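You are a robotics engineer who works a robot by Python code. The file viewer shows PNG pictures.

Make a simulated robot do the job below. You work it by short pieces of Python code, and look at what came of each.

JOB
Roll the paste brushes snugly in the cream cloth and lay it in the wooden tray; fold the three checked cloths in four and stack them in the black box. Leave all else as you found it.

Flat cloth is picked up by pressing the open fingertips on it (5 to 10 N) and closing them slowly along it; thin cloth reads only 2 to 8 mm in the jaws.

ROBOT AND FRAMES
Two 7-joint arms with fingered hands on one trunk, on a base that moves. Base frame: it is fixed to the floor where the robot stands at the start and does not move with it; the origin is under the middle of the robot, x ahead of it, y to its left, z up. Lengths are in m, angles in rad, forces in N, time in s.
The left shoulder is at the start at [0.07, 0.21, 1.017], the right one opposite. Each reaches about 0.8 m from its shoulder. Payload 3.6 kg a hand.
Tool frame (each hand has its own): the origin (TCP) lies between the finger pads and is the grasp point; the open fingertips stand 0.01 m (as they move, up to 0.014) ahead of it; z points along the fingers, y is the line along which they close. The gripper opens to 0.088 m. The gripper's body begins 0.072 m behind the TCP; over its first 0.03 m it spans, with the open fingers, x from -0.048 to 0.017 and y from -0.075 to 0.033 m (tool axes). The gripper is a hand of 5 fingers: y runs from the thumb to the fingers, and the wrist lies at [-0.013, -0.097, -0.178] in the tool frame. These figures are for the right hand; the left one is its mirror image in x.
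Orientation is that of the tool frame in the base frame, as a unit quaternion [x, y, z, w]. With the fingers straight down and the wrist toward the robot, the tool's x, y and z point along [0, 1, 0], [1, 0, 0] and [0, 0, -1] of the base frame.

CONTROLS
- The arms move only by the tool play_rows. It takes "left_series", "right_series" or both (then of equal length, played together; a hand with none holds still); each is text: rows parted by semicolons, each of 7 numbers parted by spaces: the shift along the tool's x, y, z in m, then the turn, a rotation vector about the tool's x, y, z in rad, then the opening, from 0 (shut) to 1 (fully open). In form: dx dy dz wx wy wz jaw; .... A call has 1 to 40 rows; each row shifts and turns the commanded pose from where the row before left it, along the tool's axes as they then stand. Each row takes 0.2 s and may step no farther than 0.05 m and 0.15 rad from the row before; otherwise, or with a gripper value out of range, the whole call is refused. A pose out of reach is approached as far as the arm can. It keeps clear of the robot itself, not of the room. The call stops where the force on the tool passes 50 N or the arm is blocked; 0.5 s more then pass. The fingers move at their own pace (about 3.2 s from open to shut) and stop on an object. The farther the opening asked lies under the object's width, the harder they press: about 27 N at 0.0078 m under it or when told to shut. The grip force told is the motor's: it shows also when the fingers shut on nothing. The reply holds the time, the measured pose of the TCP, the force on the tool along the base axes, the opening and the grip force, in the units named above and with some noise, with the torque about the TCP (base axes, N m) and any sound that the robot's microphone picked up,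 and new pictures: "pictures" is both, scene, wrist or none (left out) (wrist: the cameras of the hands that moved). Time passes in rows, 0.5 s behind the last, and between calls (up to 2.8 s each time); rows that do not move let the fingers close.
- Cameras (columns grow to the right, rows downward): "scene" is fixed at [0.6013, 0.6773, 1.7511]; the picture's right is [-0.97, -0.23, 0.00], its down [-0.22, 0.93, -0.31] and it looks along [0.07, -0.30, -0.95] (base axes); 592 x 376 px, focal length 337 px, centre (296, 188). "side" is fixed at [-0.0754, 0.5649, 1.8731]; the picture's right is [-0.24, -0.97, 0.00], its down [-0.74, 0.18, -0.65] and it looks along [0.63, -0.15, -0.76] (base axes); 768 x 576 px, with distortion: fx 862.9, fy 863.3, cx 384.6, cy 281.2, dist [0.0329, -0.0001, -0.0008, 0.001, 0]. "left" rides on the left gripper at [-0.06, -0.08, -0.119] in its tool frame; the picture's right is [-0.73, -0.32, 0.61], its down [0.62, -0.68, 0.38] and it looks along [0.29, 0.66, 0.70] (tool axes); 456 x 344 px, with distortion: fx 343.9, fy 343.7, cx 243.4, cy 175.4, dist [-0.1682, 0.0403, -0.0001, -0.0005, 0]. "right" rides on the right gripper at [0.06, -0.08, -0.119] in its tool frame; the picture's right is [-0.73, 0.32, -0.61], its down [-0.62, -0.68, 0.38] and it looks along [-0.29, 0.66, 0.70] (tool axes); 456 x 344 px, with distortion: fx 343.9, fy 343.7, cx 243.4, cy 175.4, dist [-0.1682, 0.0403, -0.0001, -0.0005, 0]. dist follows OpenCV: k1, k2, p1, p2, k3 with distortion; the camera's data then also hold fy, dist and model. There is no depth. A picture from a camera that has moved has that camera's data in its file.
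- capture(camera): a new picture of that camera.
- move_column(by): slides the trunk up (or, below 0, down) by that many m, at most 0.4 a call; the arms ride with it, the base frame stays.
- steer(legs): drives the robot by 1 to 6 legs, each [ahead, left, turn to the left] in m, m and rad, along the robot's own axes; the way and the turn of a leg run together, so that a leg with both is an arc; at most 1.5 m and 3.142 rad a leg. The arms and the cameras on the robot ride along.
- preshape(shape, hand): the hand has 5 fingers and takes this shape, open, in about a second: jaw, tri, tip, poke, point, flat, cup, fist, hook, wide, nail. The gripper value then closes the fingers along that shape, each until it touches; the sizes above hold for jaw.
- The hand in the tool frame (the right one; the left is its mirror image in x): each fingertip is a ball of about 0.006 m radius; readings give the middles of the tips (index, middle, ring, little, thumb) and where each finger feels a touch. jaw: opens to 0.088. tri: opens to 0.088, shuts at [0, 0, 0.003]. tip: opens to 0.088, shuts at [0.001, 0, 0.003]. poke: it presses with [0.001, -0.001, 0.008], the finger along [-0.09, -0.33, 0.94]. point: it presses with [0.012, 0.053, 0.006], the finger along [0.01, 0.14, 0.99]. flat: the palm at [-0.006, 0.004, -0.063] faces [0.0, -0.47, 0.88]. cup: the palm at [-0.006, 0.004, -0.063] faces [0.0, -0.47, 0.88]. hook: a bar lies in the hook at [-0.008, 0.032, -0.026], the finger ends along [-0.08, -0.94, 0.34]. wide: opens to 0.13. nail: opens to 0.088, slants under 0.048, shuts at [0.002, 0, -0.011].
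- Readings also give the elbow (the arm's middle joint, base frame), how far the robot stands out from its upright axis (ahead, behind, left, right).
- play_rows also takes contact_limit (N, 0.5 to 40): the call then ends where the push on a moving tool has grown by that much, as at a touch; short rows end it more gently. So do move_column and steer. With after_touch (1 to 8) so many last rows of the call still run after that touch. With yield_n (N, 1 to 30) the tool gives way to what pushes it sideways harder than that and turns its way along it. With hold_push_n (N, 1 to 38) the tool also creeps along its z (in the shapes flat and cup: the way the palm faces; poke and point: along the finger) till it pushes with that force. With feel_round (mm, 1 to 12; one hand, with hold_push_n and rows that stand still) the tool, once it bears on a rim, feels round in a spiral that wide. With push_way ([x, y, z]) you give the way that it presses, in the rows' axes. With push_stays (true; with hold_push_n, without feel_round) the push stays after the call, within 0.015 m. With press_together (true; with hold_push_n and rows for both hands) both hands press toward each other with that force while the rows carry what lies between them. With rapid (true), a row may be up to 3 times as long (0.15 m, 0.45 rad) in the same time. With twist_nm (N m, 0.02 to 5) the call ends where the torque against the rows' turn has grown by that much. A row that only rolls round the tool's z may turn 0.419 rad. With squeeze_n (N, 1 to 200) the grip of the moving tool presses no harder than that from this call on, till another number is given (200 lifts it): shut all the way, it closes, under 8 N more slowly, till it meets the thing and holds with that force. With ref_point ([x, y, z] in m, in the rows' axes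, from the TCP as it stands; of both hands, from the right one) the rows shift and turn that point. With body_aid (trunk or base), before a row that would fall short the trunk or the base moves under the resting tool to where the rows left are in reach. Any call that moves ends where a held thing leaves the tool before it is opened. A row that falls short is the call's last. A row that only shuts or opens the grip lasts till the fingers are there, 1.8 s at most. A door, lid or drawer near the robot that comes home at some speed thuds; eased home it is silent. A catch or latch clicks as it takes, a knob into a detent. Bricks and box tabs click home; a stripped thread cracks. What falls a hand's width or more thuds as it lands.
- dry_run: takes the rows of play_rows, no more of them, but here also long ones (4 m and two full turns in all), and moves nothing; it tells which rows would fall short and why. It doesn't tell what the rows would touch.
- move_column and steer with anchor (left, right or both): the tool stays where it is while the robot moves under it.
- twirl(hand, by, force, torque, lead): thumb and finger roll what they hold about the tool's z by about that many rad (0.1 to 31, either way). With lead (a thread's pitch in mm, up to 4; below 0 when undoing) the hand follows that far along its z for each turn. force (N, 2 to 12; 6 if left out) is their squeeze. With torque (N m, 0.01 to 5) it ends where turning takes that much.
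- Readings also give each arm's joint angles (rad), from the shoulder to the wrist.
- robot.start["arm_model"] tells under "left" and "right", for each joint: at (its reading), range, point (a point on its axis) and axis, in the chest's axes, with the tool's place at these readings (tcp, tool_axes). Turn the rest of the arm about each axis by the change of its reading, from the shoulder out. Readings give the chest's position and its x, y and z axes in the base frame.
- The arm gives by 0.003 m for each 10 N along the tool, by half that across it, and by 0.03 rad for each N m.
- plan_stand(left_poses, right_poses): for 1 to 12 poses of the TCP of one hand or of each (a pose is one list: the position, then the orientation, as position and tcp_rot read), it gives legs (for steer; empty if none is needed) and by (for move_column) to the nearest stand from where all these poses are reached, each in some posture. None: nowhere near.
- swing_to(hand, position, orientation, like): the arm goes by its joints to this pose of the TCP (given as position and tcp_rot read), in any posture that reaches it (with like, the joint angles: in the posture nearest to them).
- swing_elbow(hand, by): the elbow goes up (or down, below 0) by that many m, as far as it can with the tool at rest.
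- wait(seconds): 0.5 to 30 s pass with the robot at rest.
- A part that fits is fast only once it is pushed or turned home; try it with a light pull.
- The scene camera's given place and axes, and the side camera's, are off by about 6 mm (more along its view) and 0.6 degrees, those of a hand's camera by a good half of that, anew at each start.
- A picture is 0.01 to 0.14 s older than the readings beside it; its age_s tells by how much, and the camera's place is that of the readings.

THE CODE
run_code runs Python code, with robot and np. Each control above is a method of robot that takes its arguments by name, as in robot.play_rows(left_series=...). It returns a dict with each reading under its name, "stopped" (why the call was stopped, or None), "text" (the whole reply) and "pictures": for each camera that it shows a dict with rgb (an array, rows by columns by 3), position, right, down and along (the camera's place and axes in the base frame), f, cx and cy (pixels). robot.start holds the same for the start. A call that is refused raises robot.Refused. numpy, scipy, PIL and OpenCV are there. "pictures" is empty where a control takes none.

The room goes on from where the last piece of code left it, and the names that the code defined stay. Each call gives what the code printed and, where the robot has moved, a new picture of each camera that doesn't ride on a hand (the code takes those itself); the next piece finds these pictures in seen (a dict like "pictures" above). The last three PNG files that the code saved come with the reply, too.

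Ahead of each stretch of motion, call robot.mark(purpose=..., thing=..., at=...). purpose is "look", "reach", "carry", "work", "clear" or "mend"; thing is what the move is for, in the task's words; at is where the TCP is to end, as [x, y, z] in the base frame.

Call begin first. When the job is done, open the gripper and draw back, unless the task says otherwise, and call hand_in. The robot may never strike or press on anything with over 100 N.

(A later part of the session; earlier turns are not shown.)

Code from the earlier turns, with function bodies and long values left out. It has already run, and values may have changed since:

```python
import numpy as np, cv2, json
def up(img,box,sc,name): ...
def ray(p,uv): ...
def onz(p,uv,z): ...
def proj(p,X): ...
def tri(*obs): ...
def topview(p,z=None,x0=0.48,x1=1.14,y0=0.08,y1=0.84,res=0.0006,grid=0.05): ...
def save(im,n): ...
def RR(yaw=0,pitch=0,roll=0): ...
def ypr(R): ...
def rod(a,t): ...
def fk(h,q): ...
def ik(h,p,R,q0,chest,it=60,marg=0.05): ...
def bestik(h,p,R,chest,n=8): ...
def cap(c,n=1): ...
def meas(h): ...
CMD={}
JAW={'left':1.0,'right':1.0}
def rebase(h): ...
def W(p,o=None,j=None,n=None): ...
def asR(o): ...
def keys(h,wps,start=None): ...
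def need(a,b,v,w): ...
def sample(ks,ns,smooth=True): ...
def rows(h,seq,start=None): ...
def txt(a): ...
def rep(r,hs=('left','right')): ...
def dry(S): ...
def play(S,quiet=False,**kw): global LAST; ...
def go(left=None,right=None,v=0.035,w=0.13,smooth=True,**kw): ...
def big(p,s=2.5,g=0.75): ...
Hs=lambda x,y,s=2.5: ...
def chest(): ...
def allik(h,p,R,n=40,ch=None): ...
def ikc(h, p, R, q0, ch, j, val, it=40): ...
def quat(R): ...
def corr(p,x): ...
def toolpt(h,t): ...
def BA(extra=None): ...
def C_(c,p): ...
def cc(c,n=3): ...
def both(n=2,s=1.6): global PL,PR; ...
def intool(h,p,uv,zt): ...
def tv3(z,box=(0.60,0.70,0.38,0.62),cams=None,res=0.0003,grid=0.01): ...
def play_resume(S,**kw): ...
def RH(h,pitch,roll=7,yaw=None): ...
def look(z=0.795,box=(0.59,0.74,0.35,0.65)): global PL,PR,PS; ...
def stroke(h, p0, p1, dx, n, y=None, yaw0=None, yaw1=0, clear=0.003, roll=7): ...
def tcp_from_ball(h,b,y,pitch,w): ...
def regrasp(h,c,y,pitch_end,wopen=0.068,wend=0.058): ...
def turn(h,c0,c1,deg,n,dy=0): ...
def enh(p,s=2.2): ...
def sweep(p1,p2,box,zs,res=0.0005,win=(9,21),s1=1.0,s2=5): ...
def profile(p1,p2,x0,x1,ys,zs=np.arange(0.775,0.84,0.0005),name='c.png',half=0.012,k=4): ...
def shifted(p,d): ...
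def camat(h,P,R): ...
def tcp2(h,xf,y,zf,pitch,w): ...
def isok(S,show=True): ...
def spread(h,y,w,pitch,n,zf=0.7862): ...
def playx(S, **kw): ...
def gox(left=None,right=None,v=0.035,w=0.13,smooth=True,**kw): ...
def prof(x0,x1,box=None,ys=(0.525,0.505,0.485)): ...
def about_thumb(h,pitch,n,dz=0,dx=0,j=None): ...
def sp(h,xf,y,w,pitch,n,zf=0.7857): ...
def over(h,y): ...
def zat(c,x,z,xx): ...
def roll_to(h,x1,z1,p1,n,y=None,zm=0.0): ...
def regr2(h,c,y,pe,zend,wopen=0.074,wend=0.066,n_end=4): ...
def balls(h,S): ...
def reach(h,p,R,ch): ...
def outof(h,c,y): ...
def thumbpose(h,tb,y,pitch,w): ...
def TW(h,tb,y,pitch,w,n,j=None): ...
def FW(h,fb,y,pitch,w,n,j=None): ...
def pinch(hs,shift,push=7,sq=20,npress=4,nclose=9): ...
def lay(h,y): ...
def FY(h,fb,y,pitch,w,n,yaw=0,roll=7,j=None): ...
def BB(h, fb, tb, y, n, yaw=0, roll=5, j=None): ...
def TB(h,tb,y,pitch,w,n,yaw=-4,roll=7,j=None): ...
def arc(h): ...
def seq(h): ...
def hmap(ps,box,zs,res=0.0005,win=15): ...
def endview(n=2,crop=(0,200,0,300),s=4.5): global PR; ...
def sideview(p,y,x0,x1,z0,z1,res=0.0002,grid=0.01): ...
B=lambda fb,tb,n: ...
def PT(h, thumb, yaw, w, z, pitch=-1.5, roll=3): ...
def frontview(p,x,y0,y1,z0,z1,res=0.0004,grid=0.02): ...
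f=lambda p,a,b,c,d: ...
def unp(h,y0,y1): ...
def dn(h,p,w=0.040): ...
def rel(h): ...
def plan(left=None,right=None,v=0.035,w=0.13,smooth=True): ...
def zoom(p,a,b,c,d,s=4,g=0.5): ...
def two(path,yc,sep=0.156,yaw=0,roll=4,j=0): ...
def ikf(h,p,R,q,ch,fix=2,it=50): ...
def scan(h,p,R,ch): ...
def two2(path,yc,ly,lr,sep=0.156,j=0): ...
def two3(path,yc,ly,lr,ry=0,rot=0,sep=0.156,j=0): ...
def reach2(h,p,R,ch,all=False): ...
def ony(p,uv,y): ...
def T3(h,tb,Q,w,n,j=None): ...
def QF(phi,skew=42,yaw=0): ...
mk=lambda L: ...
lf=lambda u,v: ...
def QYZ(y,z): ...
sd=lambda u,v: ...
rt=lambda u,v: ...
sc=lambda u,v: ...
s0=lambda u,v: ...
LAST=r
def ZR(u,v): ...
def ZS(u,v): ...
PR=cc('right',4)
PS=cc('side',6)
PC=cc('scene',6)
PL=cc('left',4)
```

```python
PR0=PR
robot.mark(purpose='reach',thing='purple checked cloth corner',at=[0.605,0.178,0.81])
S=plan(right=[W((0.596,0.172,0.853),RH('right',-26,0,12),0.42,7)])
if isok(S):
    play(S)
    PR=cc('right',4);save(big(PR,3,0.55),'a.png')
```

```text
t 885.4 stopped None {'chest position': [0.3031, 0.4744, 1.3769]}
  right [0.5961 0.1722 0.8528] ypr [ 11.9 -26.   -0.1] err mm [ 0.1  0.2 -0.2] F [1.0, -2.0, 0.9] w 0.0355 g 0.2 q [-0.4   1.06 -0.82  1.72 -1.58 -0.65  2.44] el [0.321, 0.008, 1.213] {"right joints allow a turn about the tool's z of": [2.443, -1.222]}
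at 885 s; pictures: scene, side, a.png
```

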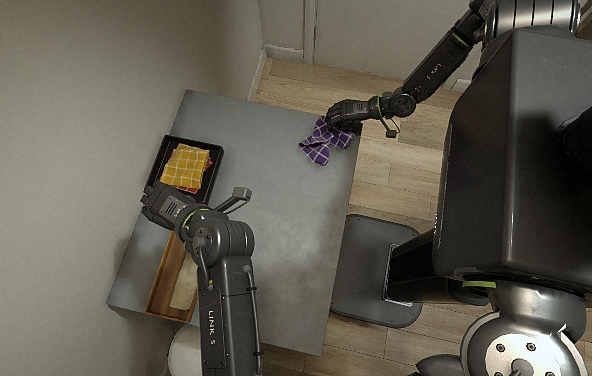

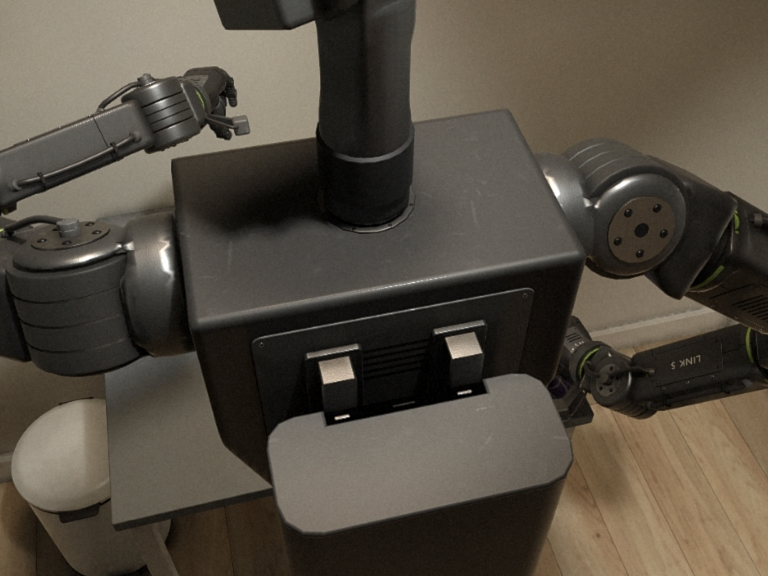

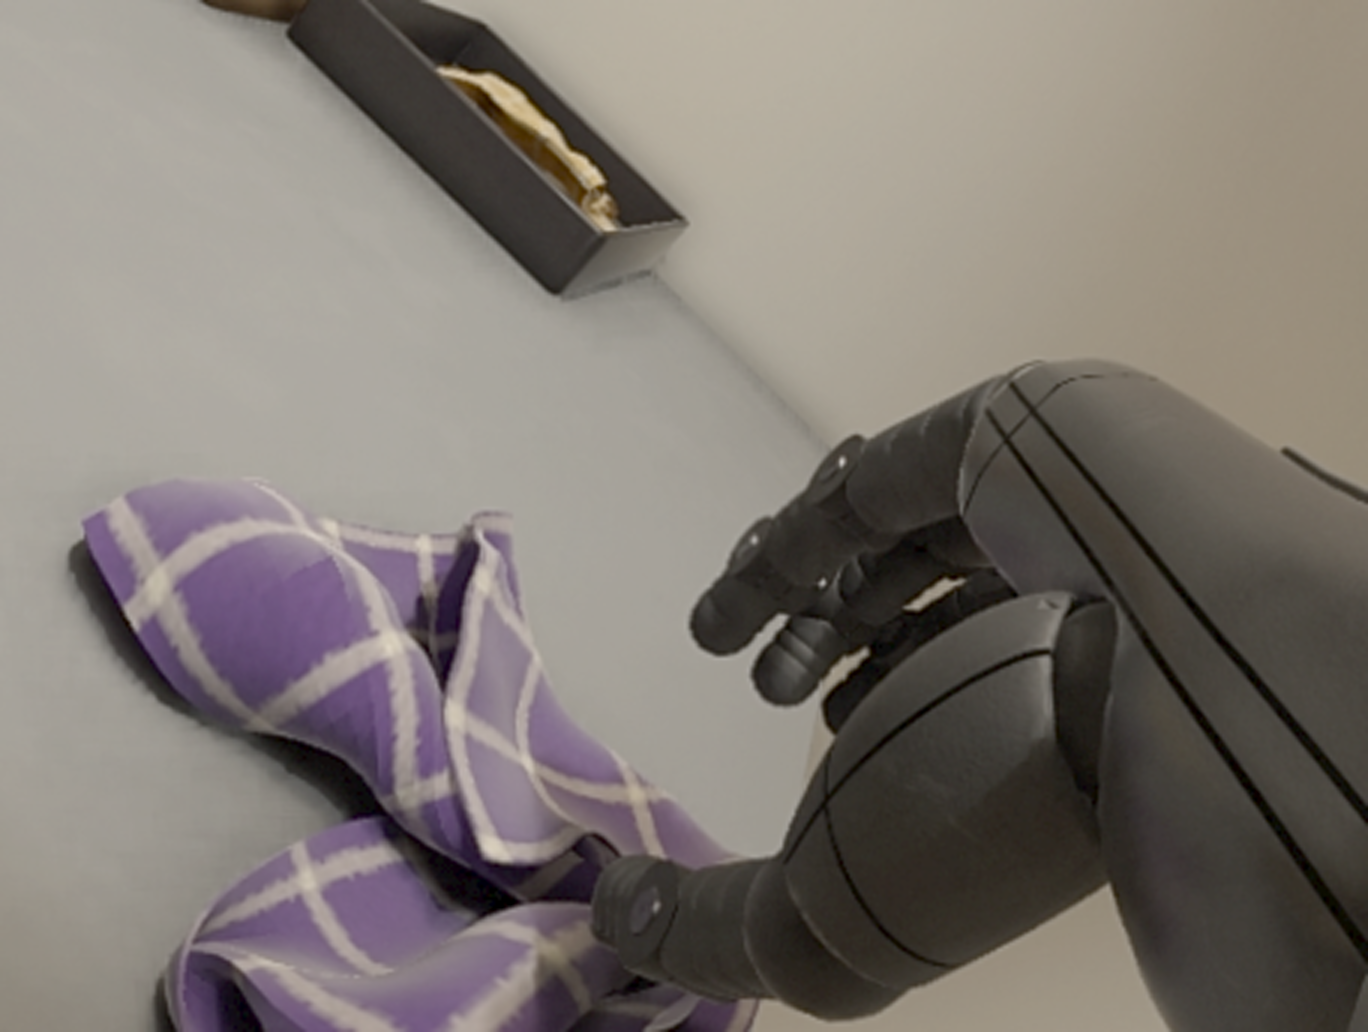

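```python
d3=lambda u,v:(u/3,v/3)
for n,a,b in [('corner',(497,975),(490,850)),('b1',(462,803),(455,720)),('b2',(500,630),(487,580)),('a1',(620,918),(583,826)),('g11',(572,803),(528,768)),('g12',(595,668),(537,660)),('g21',(708,842),(637,795)),('low1',(418,893),(408,797)),('low2',(380,742),(395,645)),('near1',(308,975),(308,885)),('lc',(42,600),(85,522))]:
    print(n, tri((PR0,d3(*a)),(PR,d3(*b))))
save(zoom(PR,220,344,100,270,7,0.45),'a.png')
PC=cc('scene',6);save(zoom(PC,110,170,295,365,14,0.55),'b.png')
save(zoom(PR0,240,344,110,300,6,0.4),'c.png')
```

```text
corner (array([0.5997, 0.1822, 0.8081]), np.float64(0.000469662707016927))
b1 (array([0.6186, 0.202 , 0.8084]), np.float64(0.0002733461963522498))
b2 (array([0.6397, 0.2162, 0.8221]), np.float64(0.000278700504774112))
a1 (array([0.6193, 0.1699, 0.8105]), np.float64(0.0006667979295281441))
g11 (array([0.6375, 0.1832, 0.7975]), np.float64(0.0003011314094279938))
g12 (array([0.6584, 0.1963, 0.805 ]), np.float64(0.00010595973723551))
g21 (array([0.6434, 0.1612, 0.8077]), np.float64(0.0010632889122127447))
low1 (array([0.6054, 0.1981, 0.7991]), np.float64(0.000361522418560716))
low2 (array([0.6149, 0.2191, 0.8142]), np.float64(0.0001388033203539849))
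near1 (array([0.5881, 0.2014, 0.7845]), np.float64(0.0006092272843635123))
lc (array([0.6037, 0.274 , 0.7935]), np.float64(4.253667365938759e-05))
at 885 s; pictures: a.png, b.png, c.png
```

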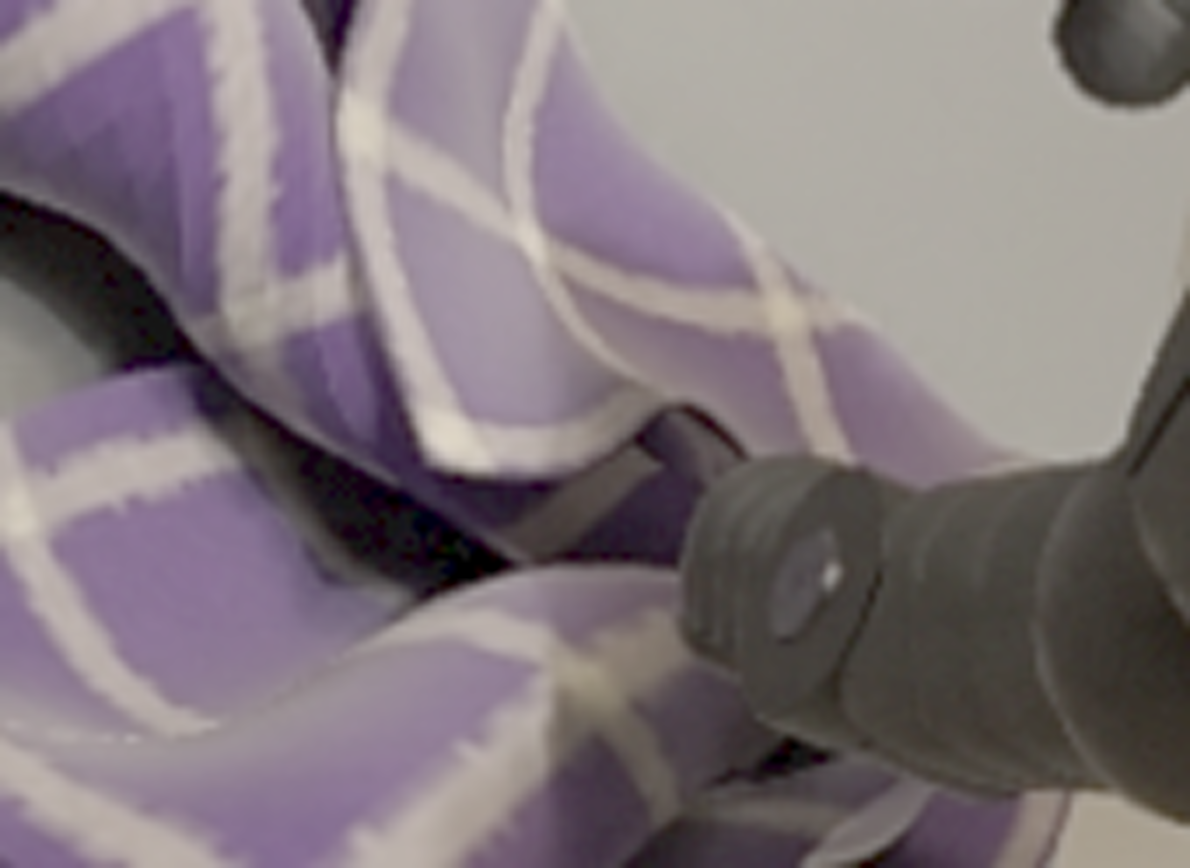

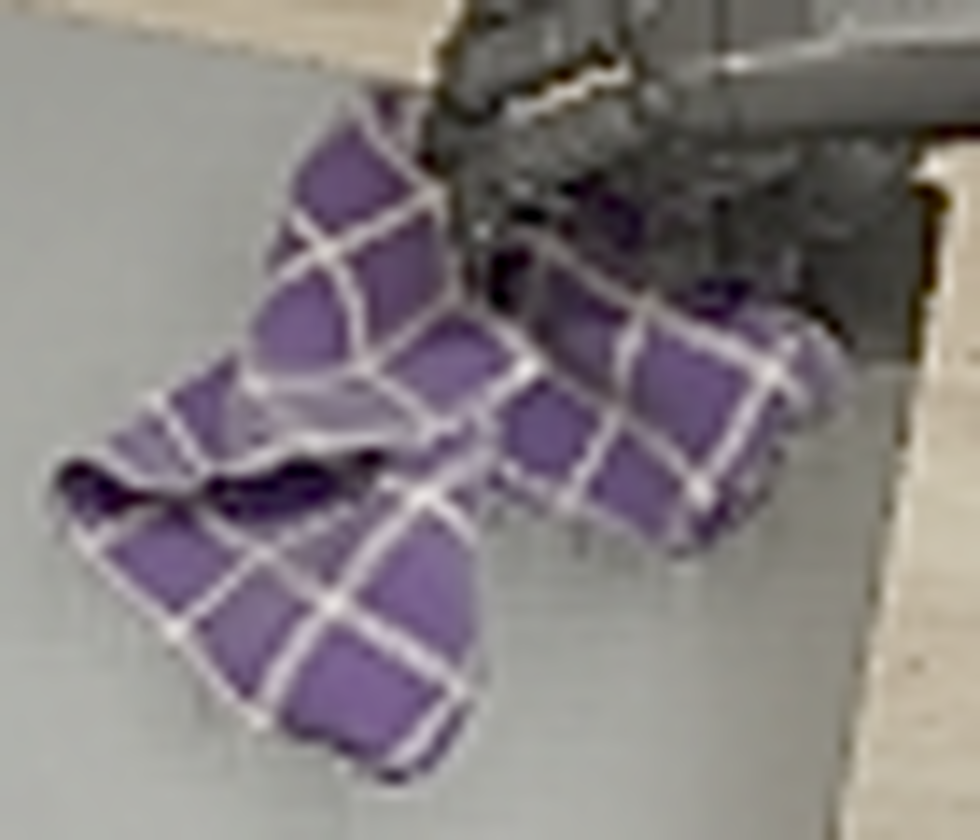

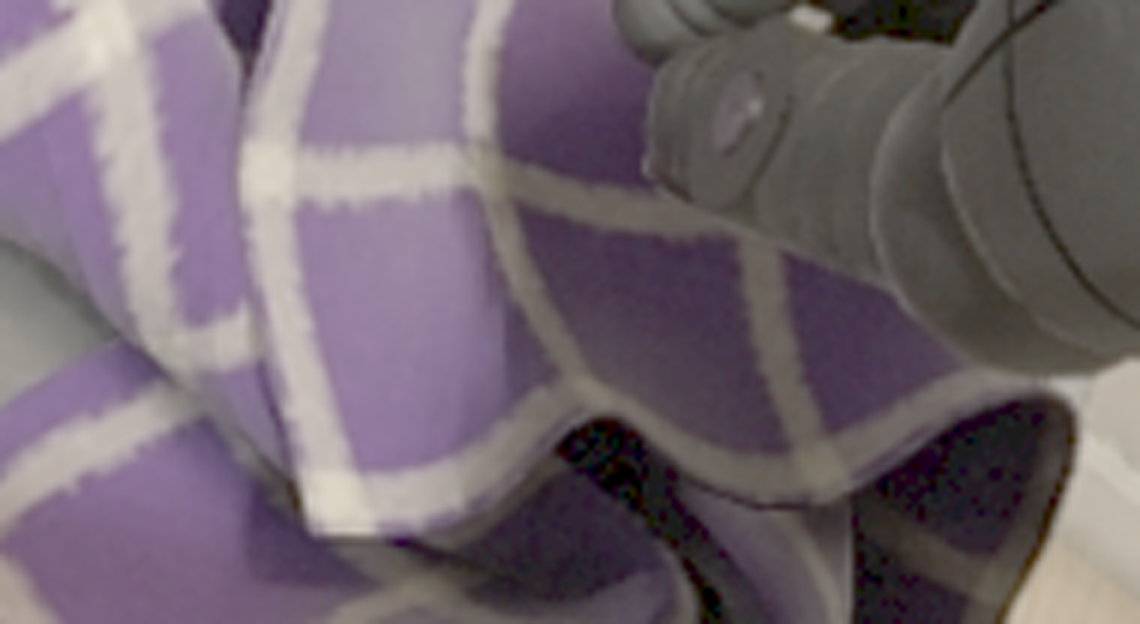

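```python
print(tri((PR,(100+520/7,220+555/7)),(PR0,(110+430/6,240+570/6))))
print(tri((PR,(100+640/7,220+460/7)),(PR0,(110+550/6,240+465/6))))
Qa=RH('right',-36,0,8)
S=plan(right=[T3('right',(0.589,0.180,0.812),RH('right',-33,0,9),0.034,3),T3('right',(0.5925,0.181,0.8012),Qa,0.034,2),T3('right',(0.604,0.182,0.8008),Qa,0.034,3),T3('right',(0.611,0.182,0.8045),Qa,0.034,2)],smooth=False)
if isok(S):
    play(S)
    PR1=cc('right',4);save(zoom(PR1,150,344,100,330,5,0.5),'a.png')
    print(LAST['right_fingertips'])
    PC=cc('scene',6);save(zoom(PC,110,170,295,365,14,0.55),'b.png')
```

```text
(array([0.6024, 0.171 , 0.8028]), np.float64(0.0006890730752923947))
(array([0.6141, 0.1679, 0.8077]), np.float64(0.0004242779971423851))
t 887.8 stopped None {'chest position': [0.3031, 0.4745, 1.3769]}
  right [0.628  0.1847 0.8211] ypr [  8.2 -35.9  -0.2] err mm [-0.1  0.3  0.4] F [0.2, -2.1, 1.1] w 0.0342 g 0.1 q [-0.26  0.84 -0.89  1.44 -1.82 -0.8   2.63] el [0.328, 0.051, 1.159] {"right joints allow a turn about the tool's z of": [2.793, -2.269]}
[[0.0052, 0.0224, 0.0035], [-0.009, 0.0236, 0.0032], [-0.0232, 0.023, -0.0001], [-0.0363, 0.0249, -0.0102], [0.0003, -0.0242, 0.0023]]
at 888 s; pictures: scene, side, a.png, b.png
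```

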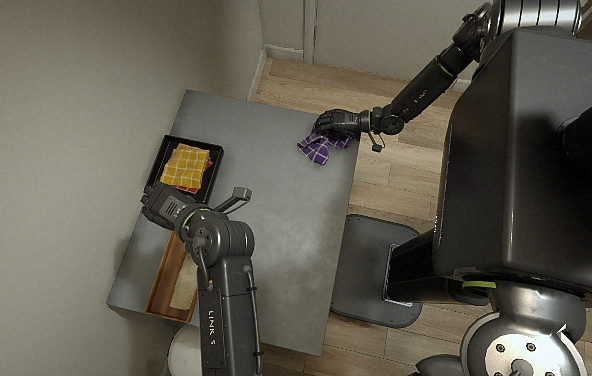

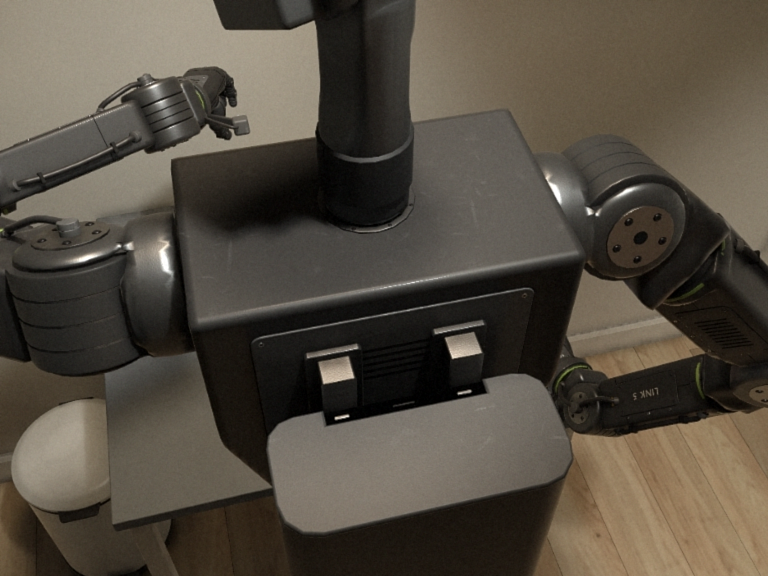

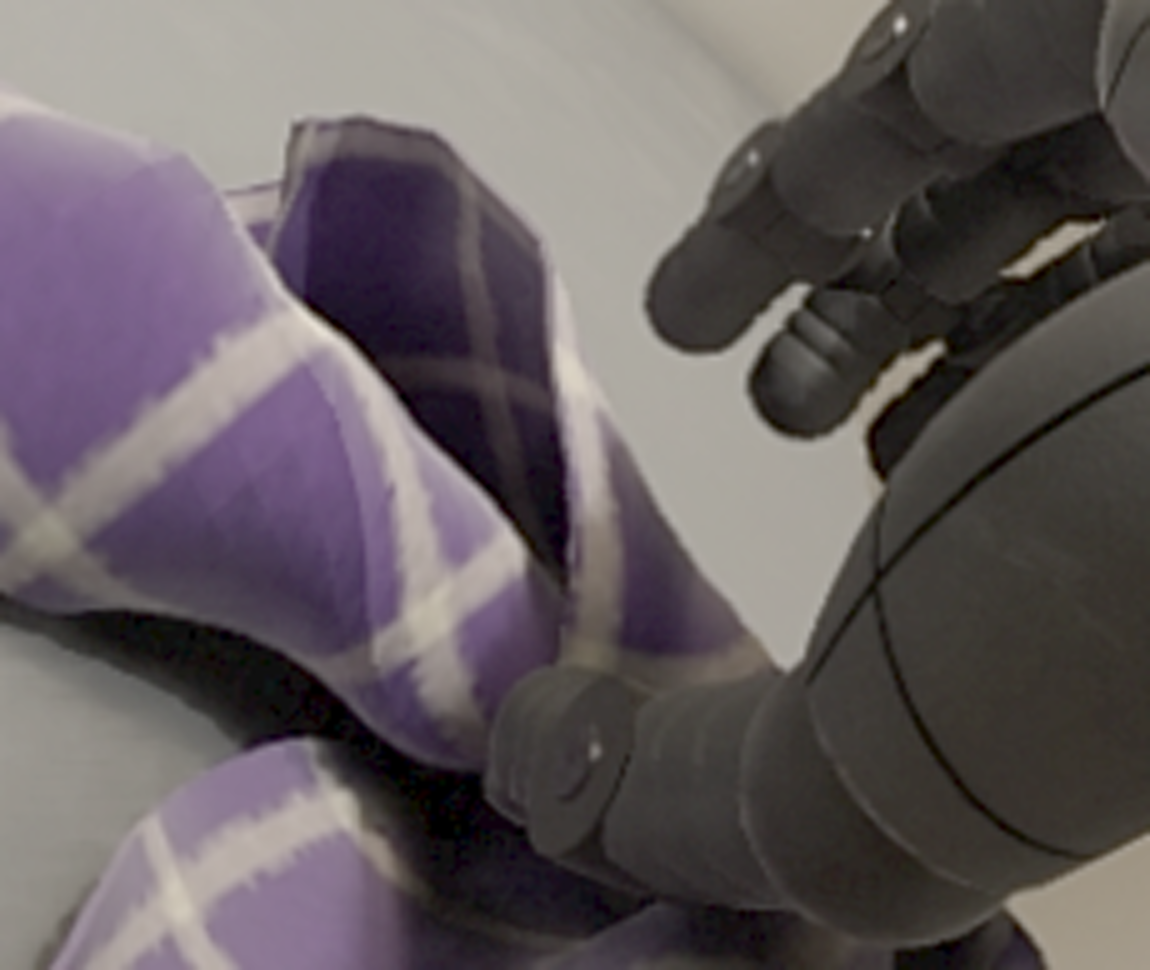

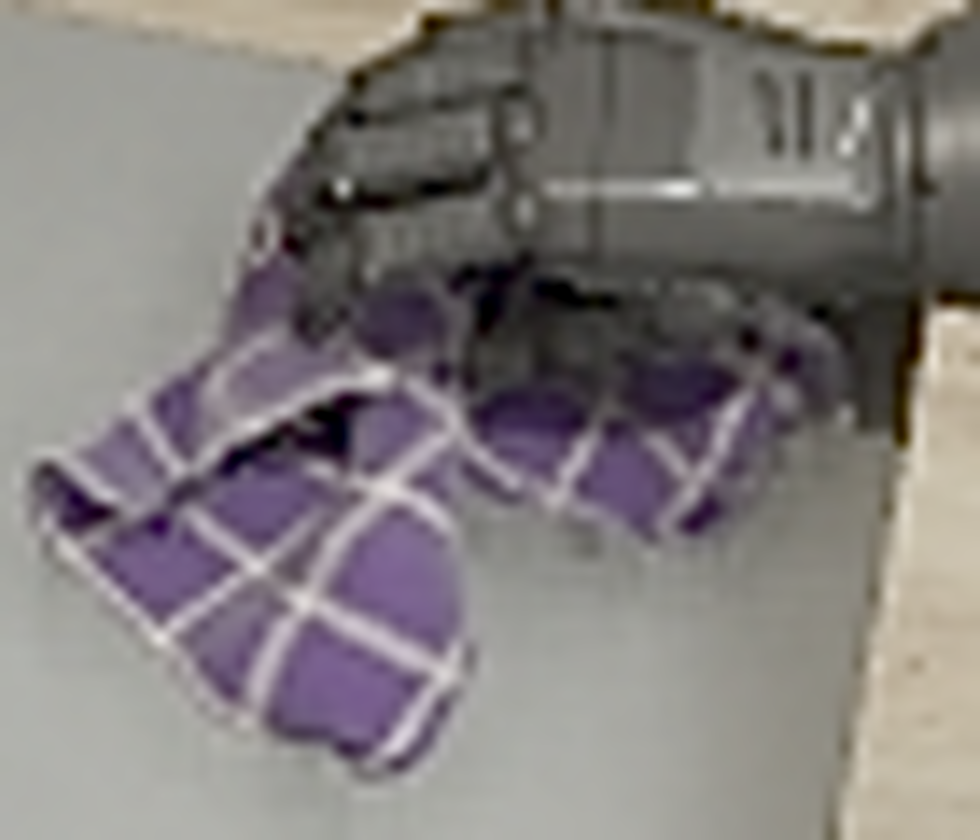

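```python
z1=lambda u,v:(100+u/5,150+v/5)
print('b1',tri((PR1,z1(572,385)),(PC,ZS(385,378))))
print('corner',tri((PR1,z1(590,650)),(PC,ZS(460,378))))
print('low1',tri((PR1,z1(430,610)),(PC,ZS(455,428))))
print('a1',tri((PR1,z1(755,650)),(PC,ZS(450,300))))
P,R=CMD['right']
for t in LAST['right_fingertips']: print(P+R@np.array(t))
```

```text
b1 (array([0.6292, 0.1997, 0.8233]), np.float64(5.519833352482841e-05))
corner (array([0.6134, 0.1877, 0.8114]), np.float64(0.0019057160566998473))
low1 (array([0.6122, 0.1988, 0.8061]), np.float64(0.0004627777488175408))
a1 (array([0.6191, 0.1745, 0.8189]), np.float64(0.0009990927776730096))
[0.6473 0.1924 0.8311]
[0.6501 0.1784 0.832 ]
[0.6497 0.164  0.8343]
[0.6471 0.1504 0.8436]
[0.61   0.1822 0.8047]
at 888 s; pictures: none, as the robot has not moved
```

```python
Qb=RH('right',-10,0,8)
S=plan(right=[T3('right',(0.611,0.183,0.8035),Qb,0.034,4),T3('right',(0.615,0.184,0.804),Qb,0.014,5),T3('right',(0.617,0.184,0.805),Qb,0.003,4,j=0),T3('right',(0.617,0.184,0.805),Qb,0.003,1,j=0)],smooth=False)
if isok(S):
    playx(S,squeeze_n=14)
    PR1=cc('right',4);save(zoom(PR1,150,344,100,330,5,0.5),'a.png')
    PC=cc('scene',6);save(zoom(PC,110,170,295,365,14,0.55),'b.png')
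```

```text
t 891.6 stopped None {'chest position': [0.3032, 0.4745, 1.3769]}
  right [0.6242 0.1853 0.8099] ypr [  8. -10.   0.] err mm [-0.1  0.3  0.6] F [1.6, -1.2, 0.3] w 0.0021 g 14.1 q [-0.2   0.96 -0.86  1.68 -0.8  -0.47  1.76] el [0.348, 0.026, 1.183] {"right joints allow a turn about the tool's z of": [1.92, -5.061]}
at 892 s; pictures: scene, side, a.png, b.png
```

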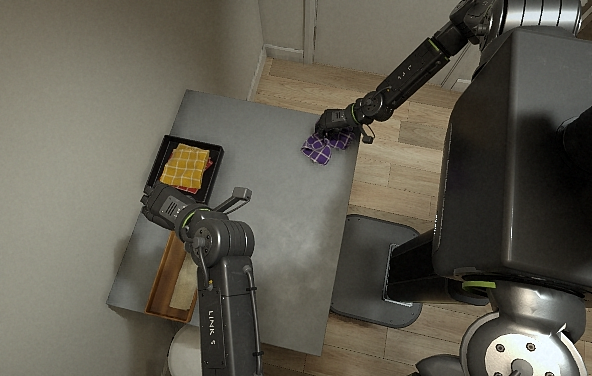

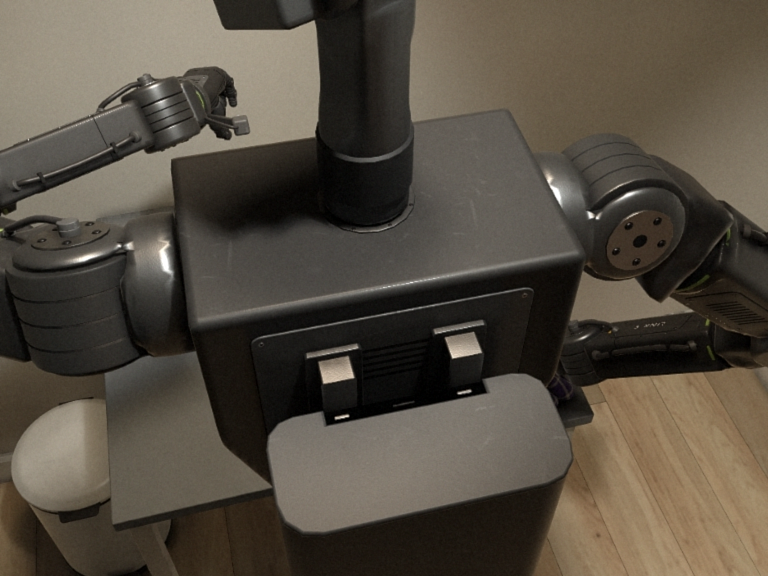

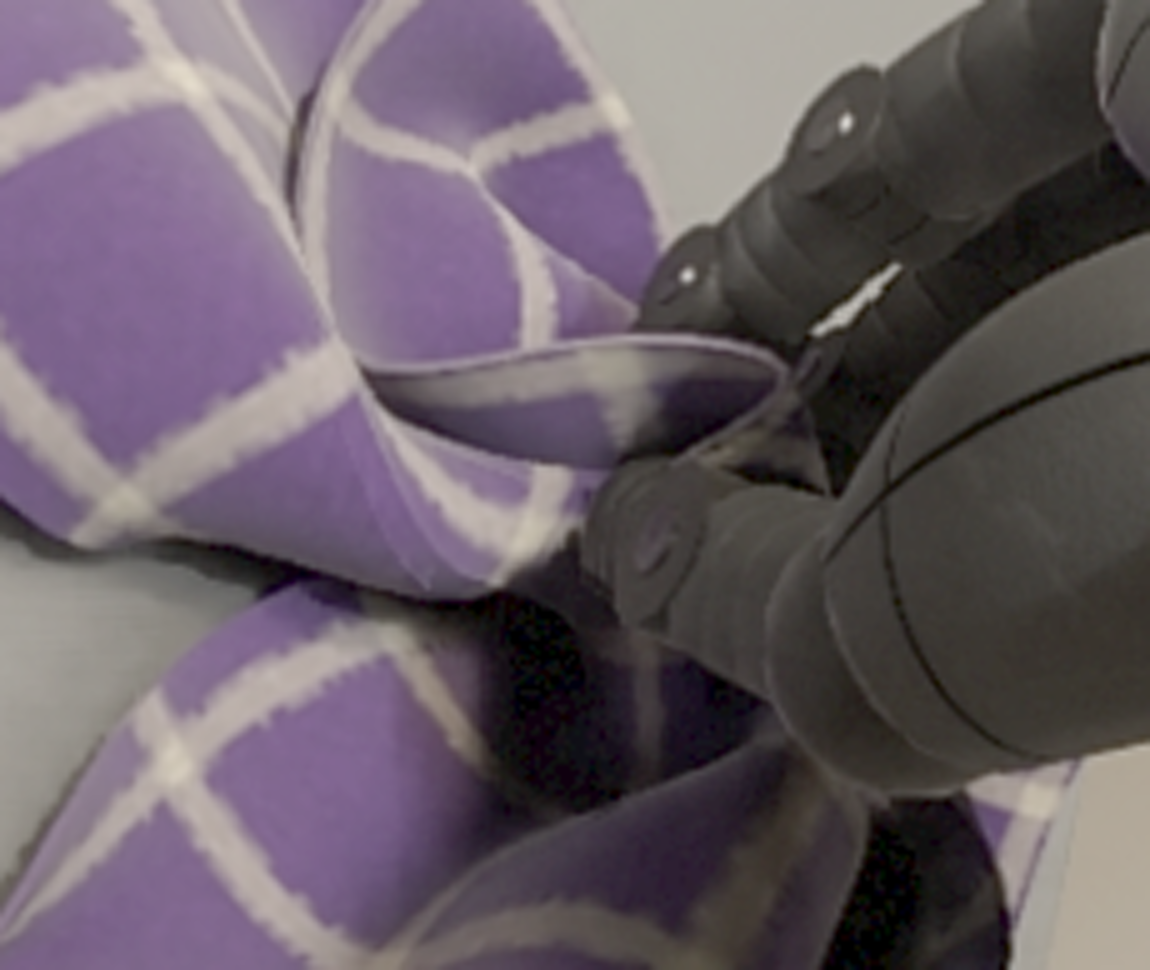

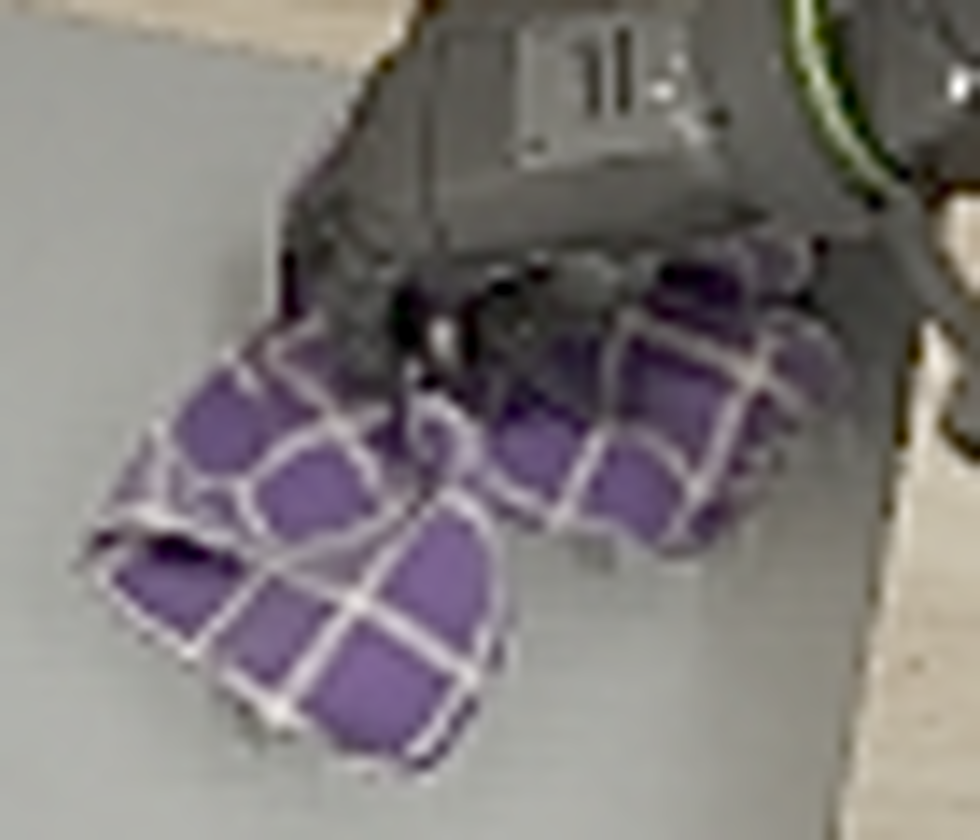

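```python
robot.mark(purpose='carry',thing='purple checked cloth',at=[0.78,0.40,1.13])
S=plan(right=[W((0.632,0.192,0.86),RH('right',-10,2,9),0,3),W((0.66,0.225,0.96),RH('right',-12,4,12),0,5)],left=[W((0.82,0.57,1.10),RH('left',-21,9,-17),0.45,3),W((0.77,0.585,1.02),RH('left',-20,10,-22),0.5,5)])
if isok(S):
    play(S)
    PR1=cc('right',4);save(big(PR1,2.5,0.55),'a.png')
    PC=cc('scene',6);save(zoom(PC,90,190,270,390,9,0.55),'b.png')
    PL=cc('left',4);save(big(PL,2.5,0.55),'c.png')
```

```text
t 893.9 stopped None {'chest position': [0.3029, 0.4746, 1.3767]}
  left [0.7695 0.5855 1.0215] ypr [-22.1 -19.9  -9.9] err mm [-0.5  0.5  1.5] F [1.9, -0.3, -1.2] w 0.043 g 0.2 q [ 0.77  0.99 -1.44  2.08 -0.03 -0.63  1.39] el [0.51, 0.925, 1.242] {"left joints allow a turn about the tool's z of": [5.411, -0.873]}
  right [0.6593 0.225  0.9608] ypr [ 11.8 -11.7   4. ] err mm [-0.7  0.   0.8] F [0.6, -0.8, -0.2] w 0.0021 g 14.1 q [-0.05  1.28 -0.88  2.2  -0.29 -0.63  1.48] el [0.381, -0.023, 1.267] {"right joints allow a turn about the tool's z of": [0.873, -0.524]}
at 895 s; pictures: scene, side, a.png, b.png, c.png
```

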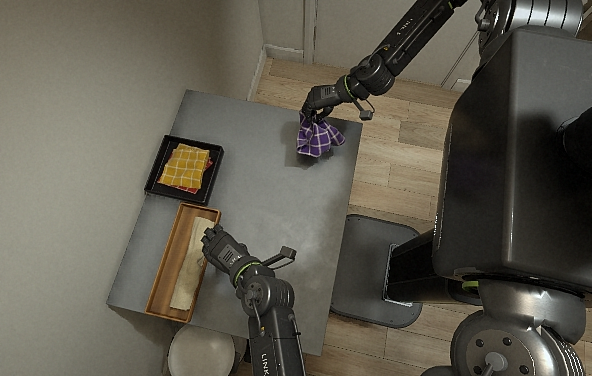

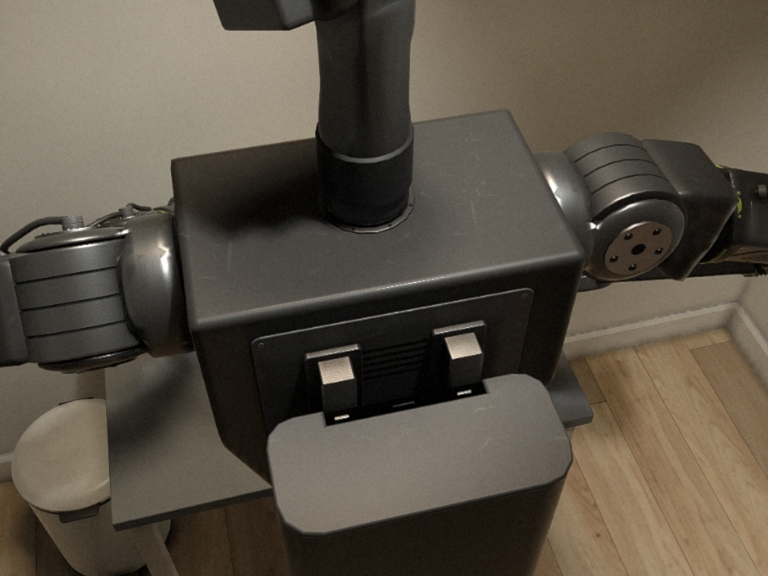

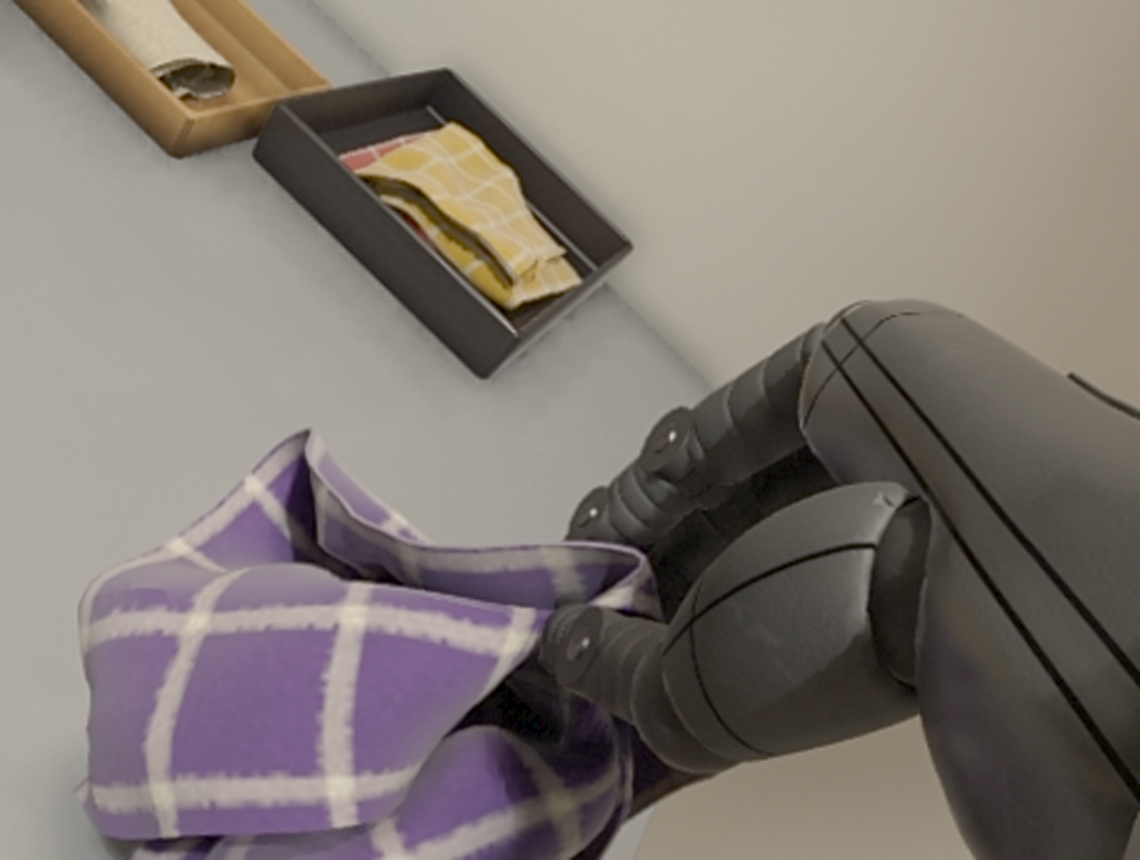

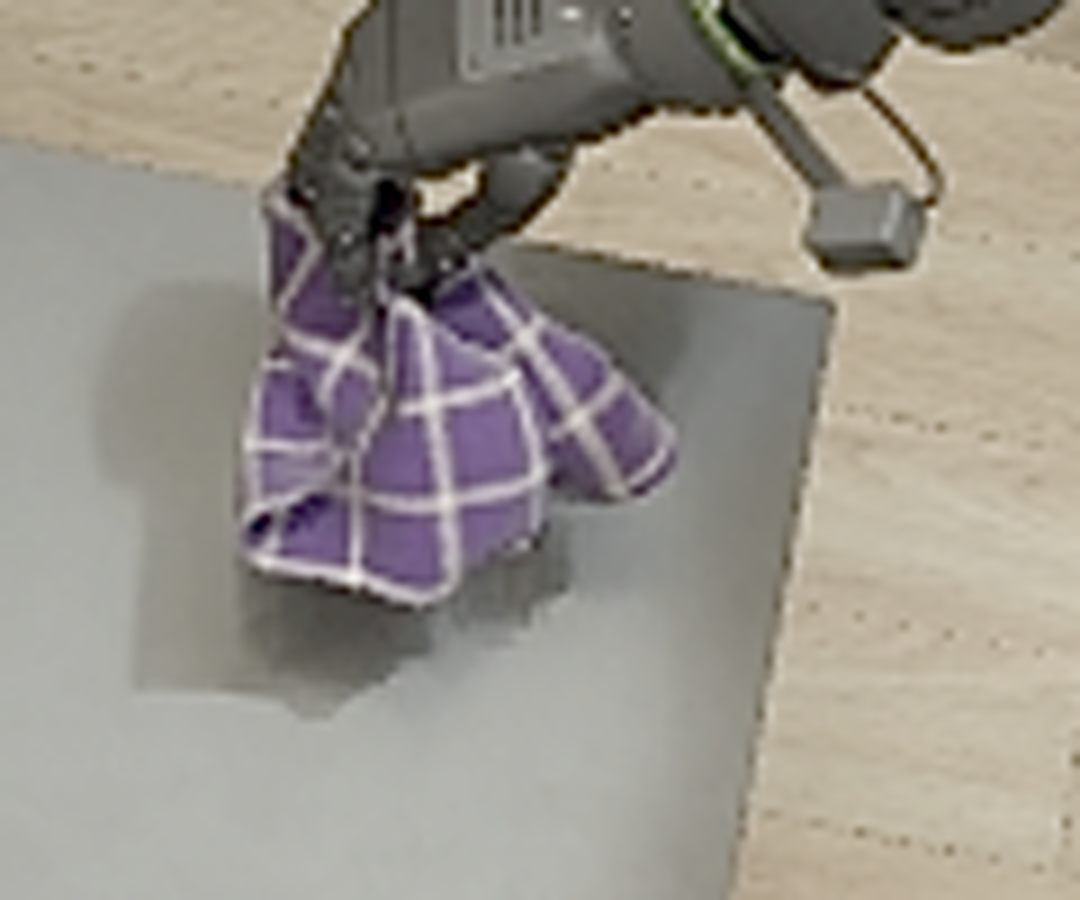

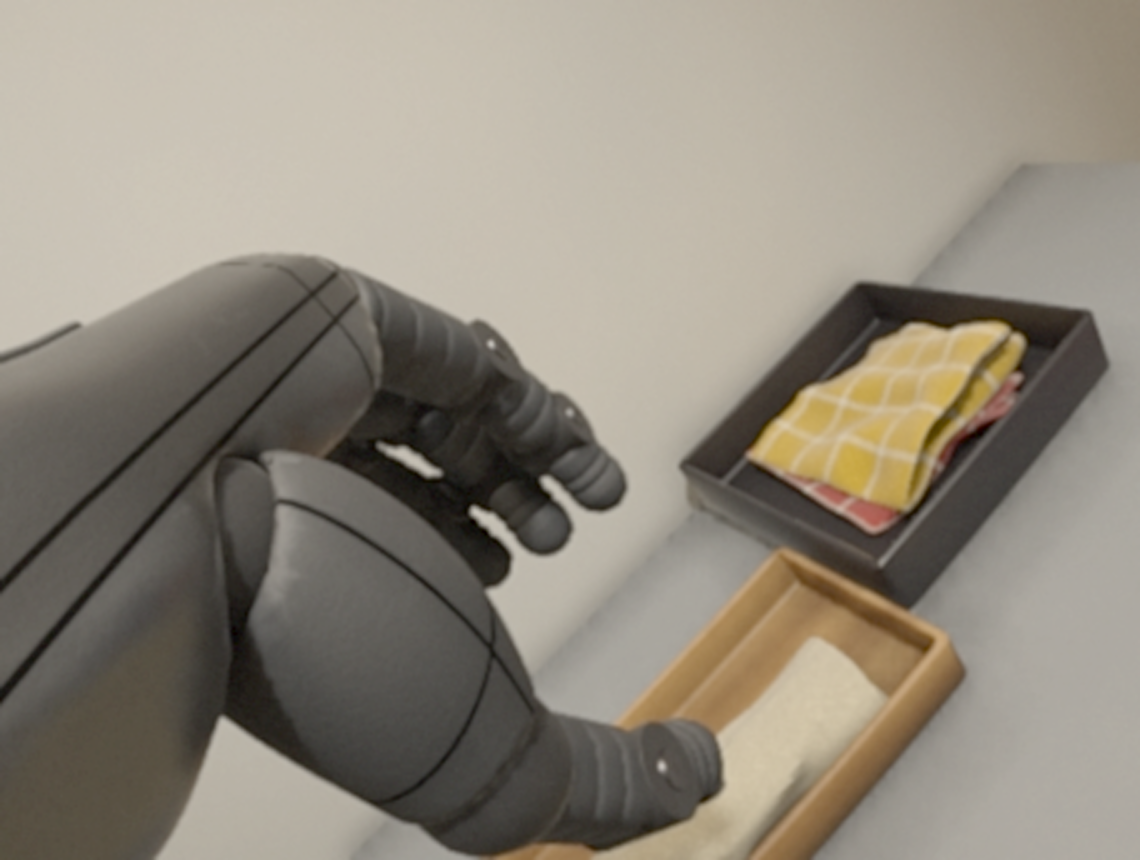

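```python
S=plan(right=[W((0.72,0.31,1.03),RH('right',-14,6,16),0,4),W((0.78,0.39,1.06),RH('right',-16,7,20),0,5)],left=[W((0.745,0.59,0.99),RH('left',-20,10,-24),0.5,4),W((0.73,0.585,0.97),RH('left',-20,10,-25),0.5,5)])
if isok(S):
    play(S)
    PR1=cc('right',4);save(big(PR1,2.5,0.55),'a.png')
    PC=cc('scene',6);u,v=proj(PC,np.array([0.78,0.39,1.0])).astype(int);print(u,v);save(zoom(PC,v-50,v+50,u-60,u+60,9,0.55),'b.png')
    PL=cc('left',4);save(big(PL,2.5,0.55),'c.png')
```

```text
t 897.2 stopped None {'chest position': [0.3035, 0.4753, 1.3767]}
  left [0.7292 0.5858 0.9709] ypr [-24.8 -19.7 -10.1] err mm [-0.8  0.8  0.9] F [1.3, 0.3, -0.7] w 0.043 g 0.1 q [ 0.57  0.99 -1.4   2.04 -0.26 -0.55  1.46] el [0.482, 0.924, 1.217] {"left joints allow a turn about the tool's z of": [5.236, -1.047]}
  right [0.7802 0.3907 1.0603] ypr [ 20.1 -15.8   6.8] err mm [0.2 0.7 0.3] F [0.5, -1.1, 0.3] w 0.0021 g 13.5 q [ 0.56  0.8  -1.02  2.14  0.27 -0.96  0.94] el [0.504, 0.062, 1.187] {"right joints allow a turn about the tool's z of": [0.524, -0.698]}
250 160
at 898 s; pictures: scene, side, a.png, b.png, c.png
```

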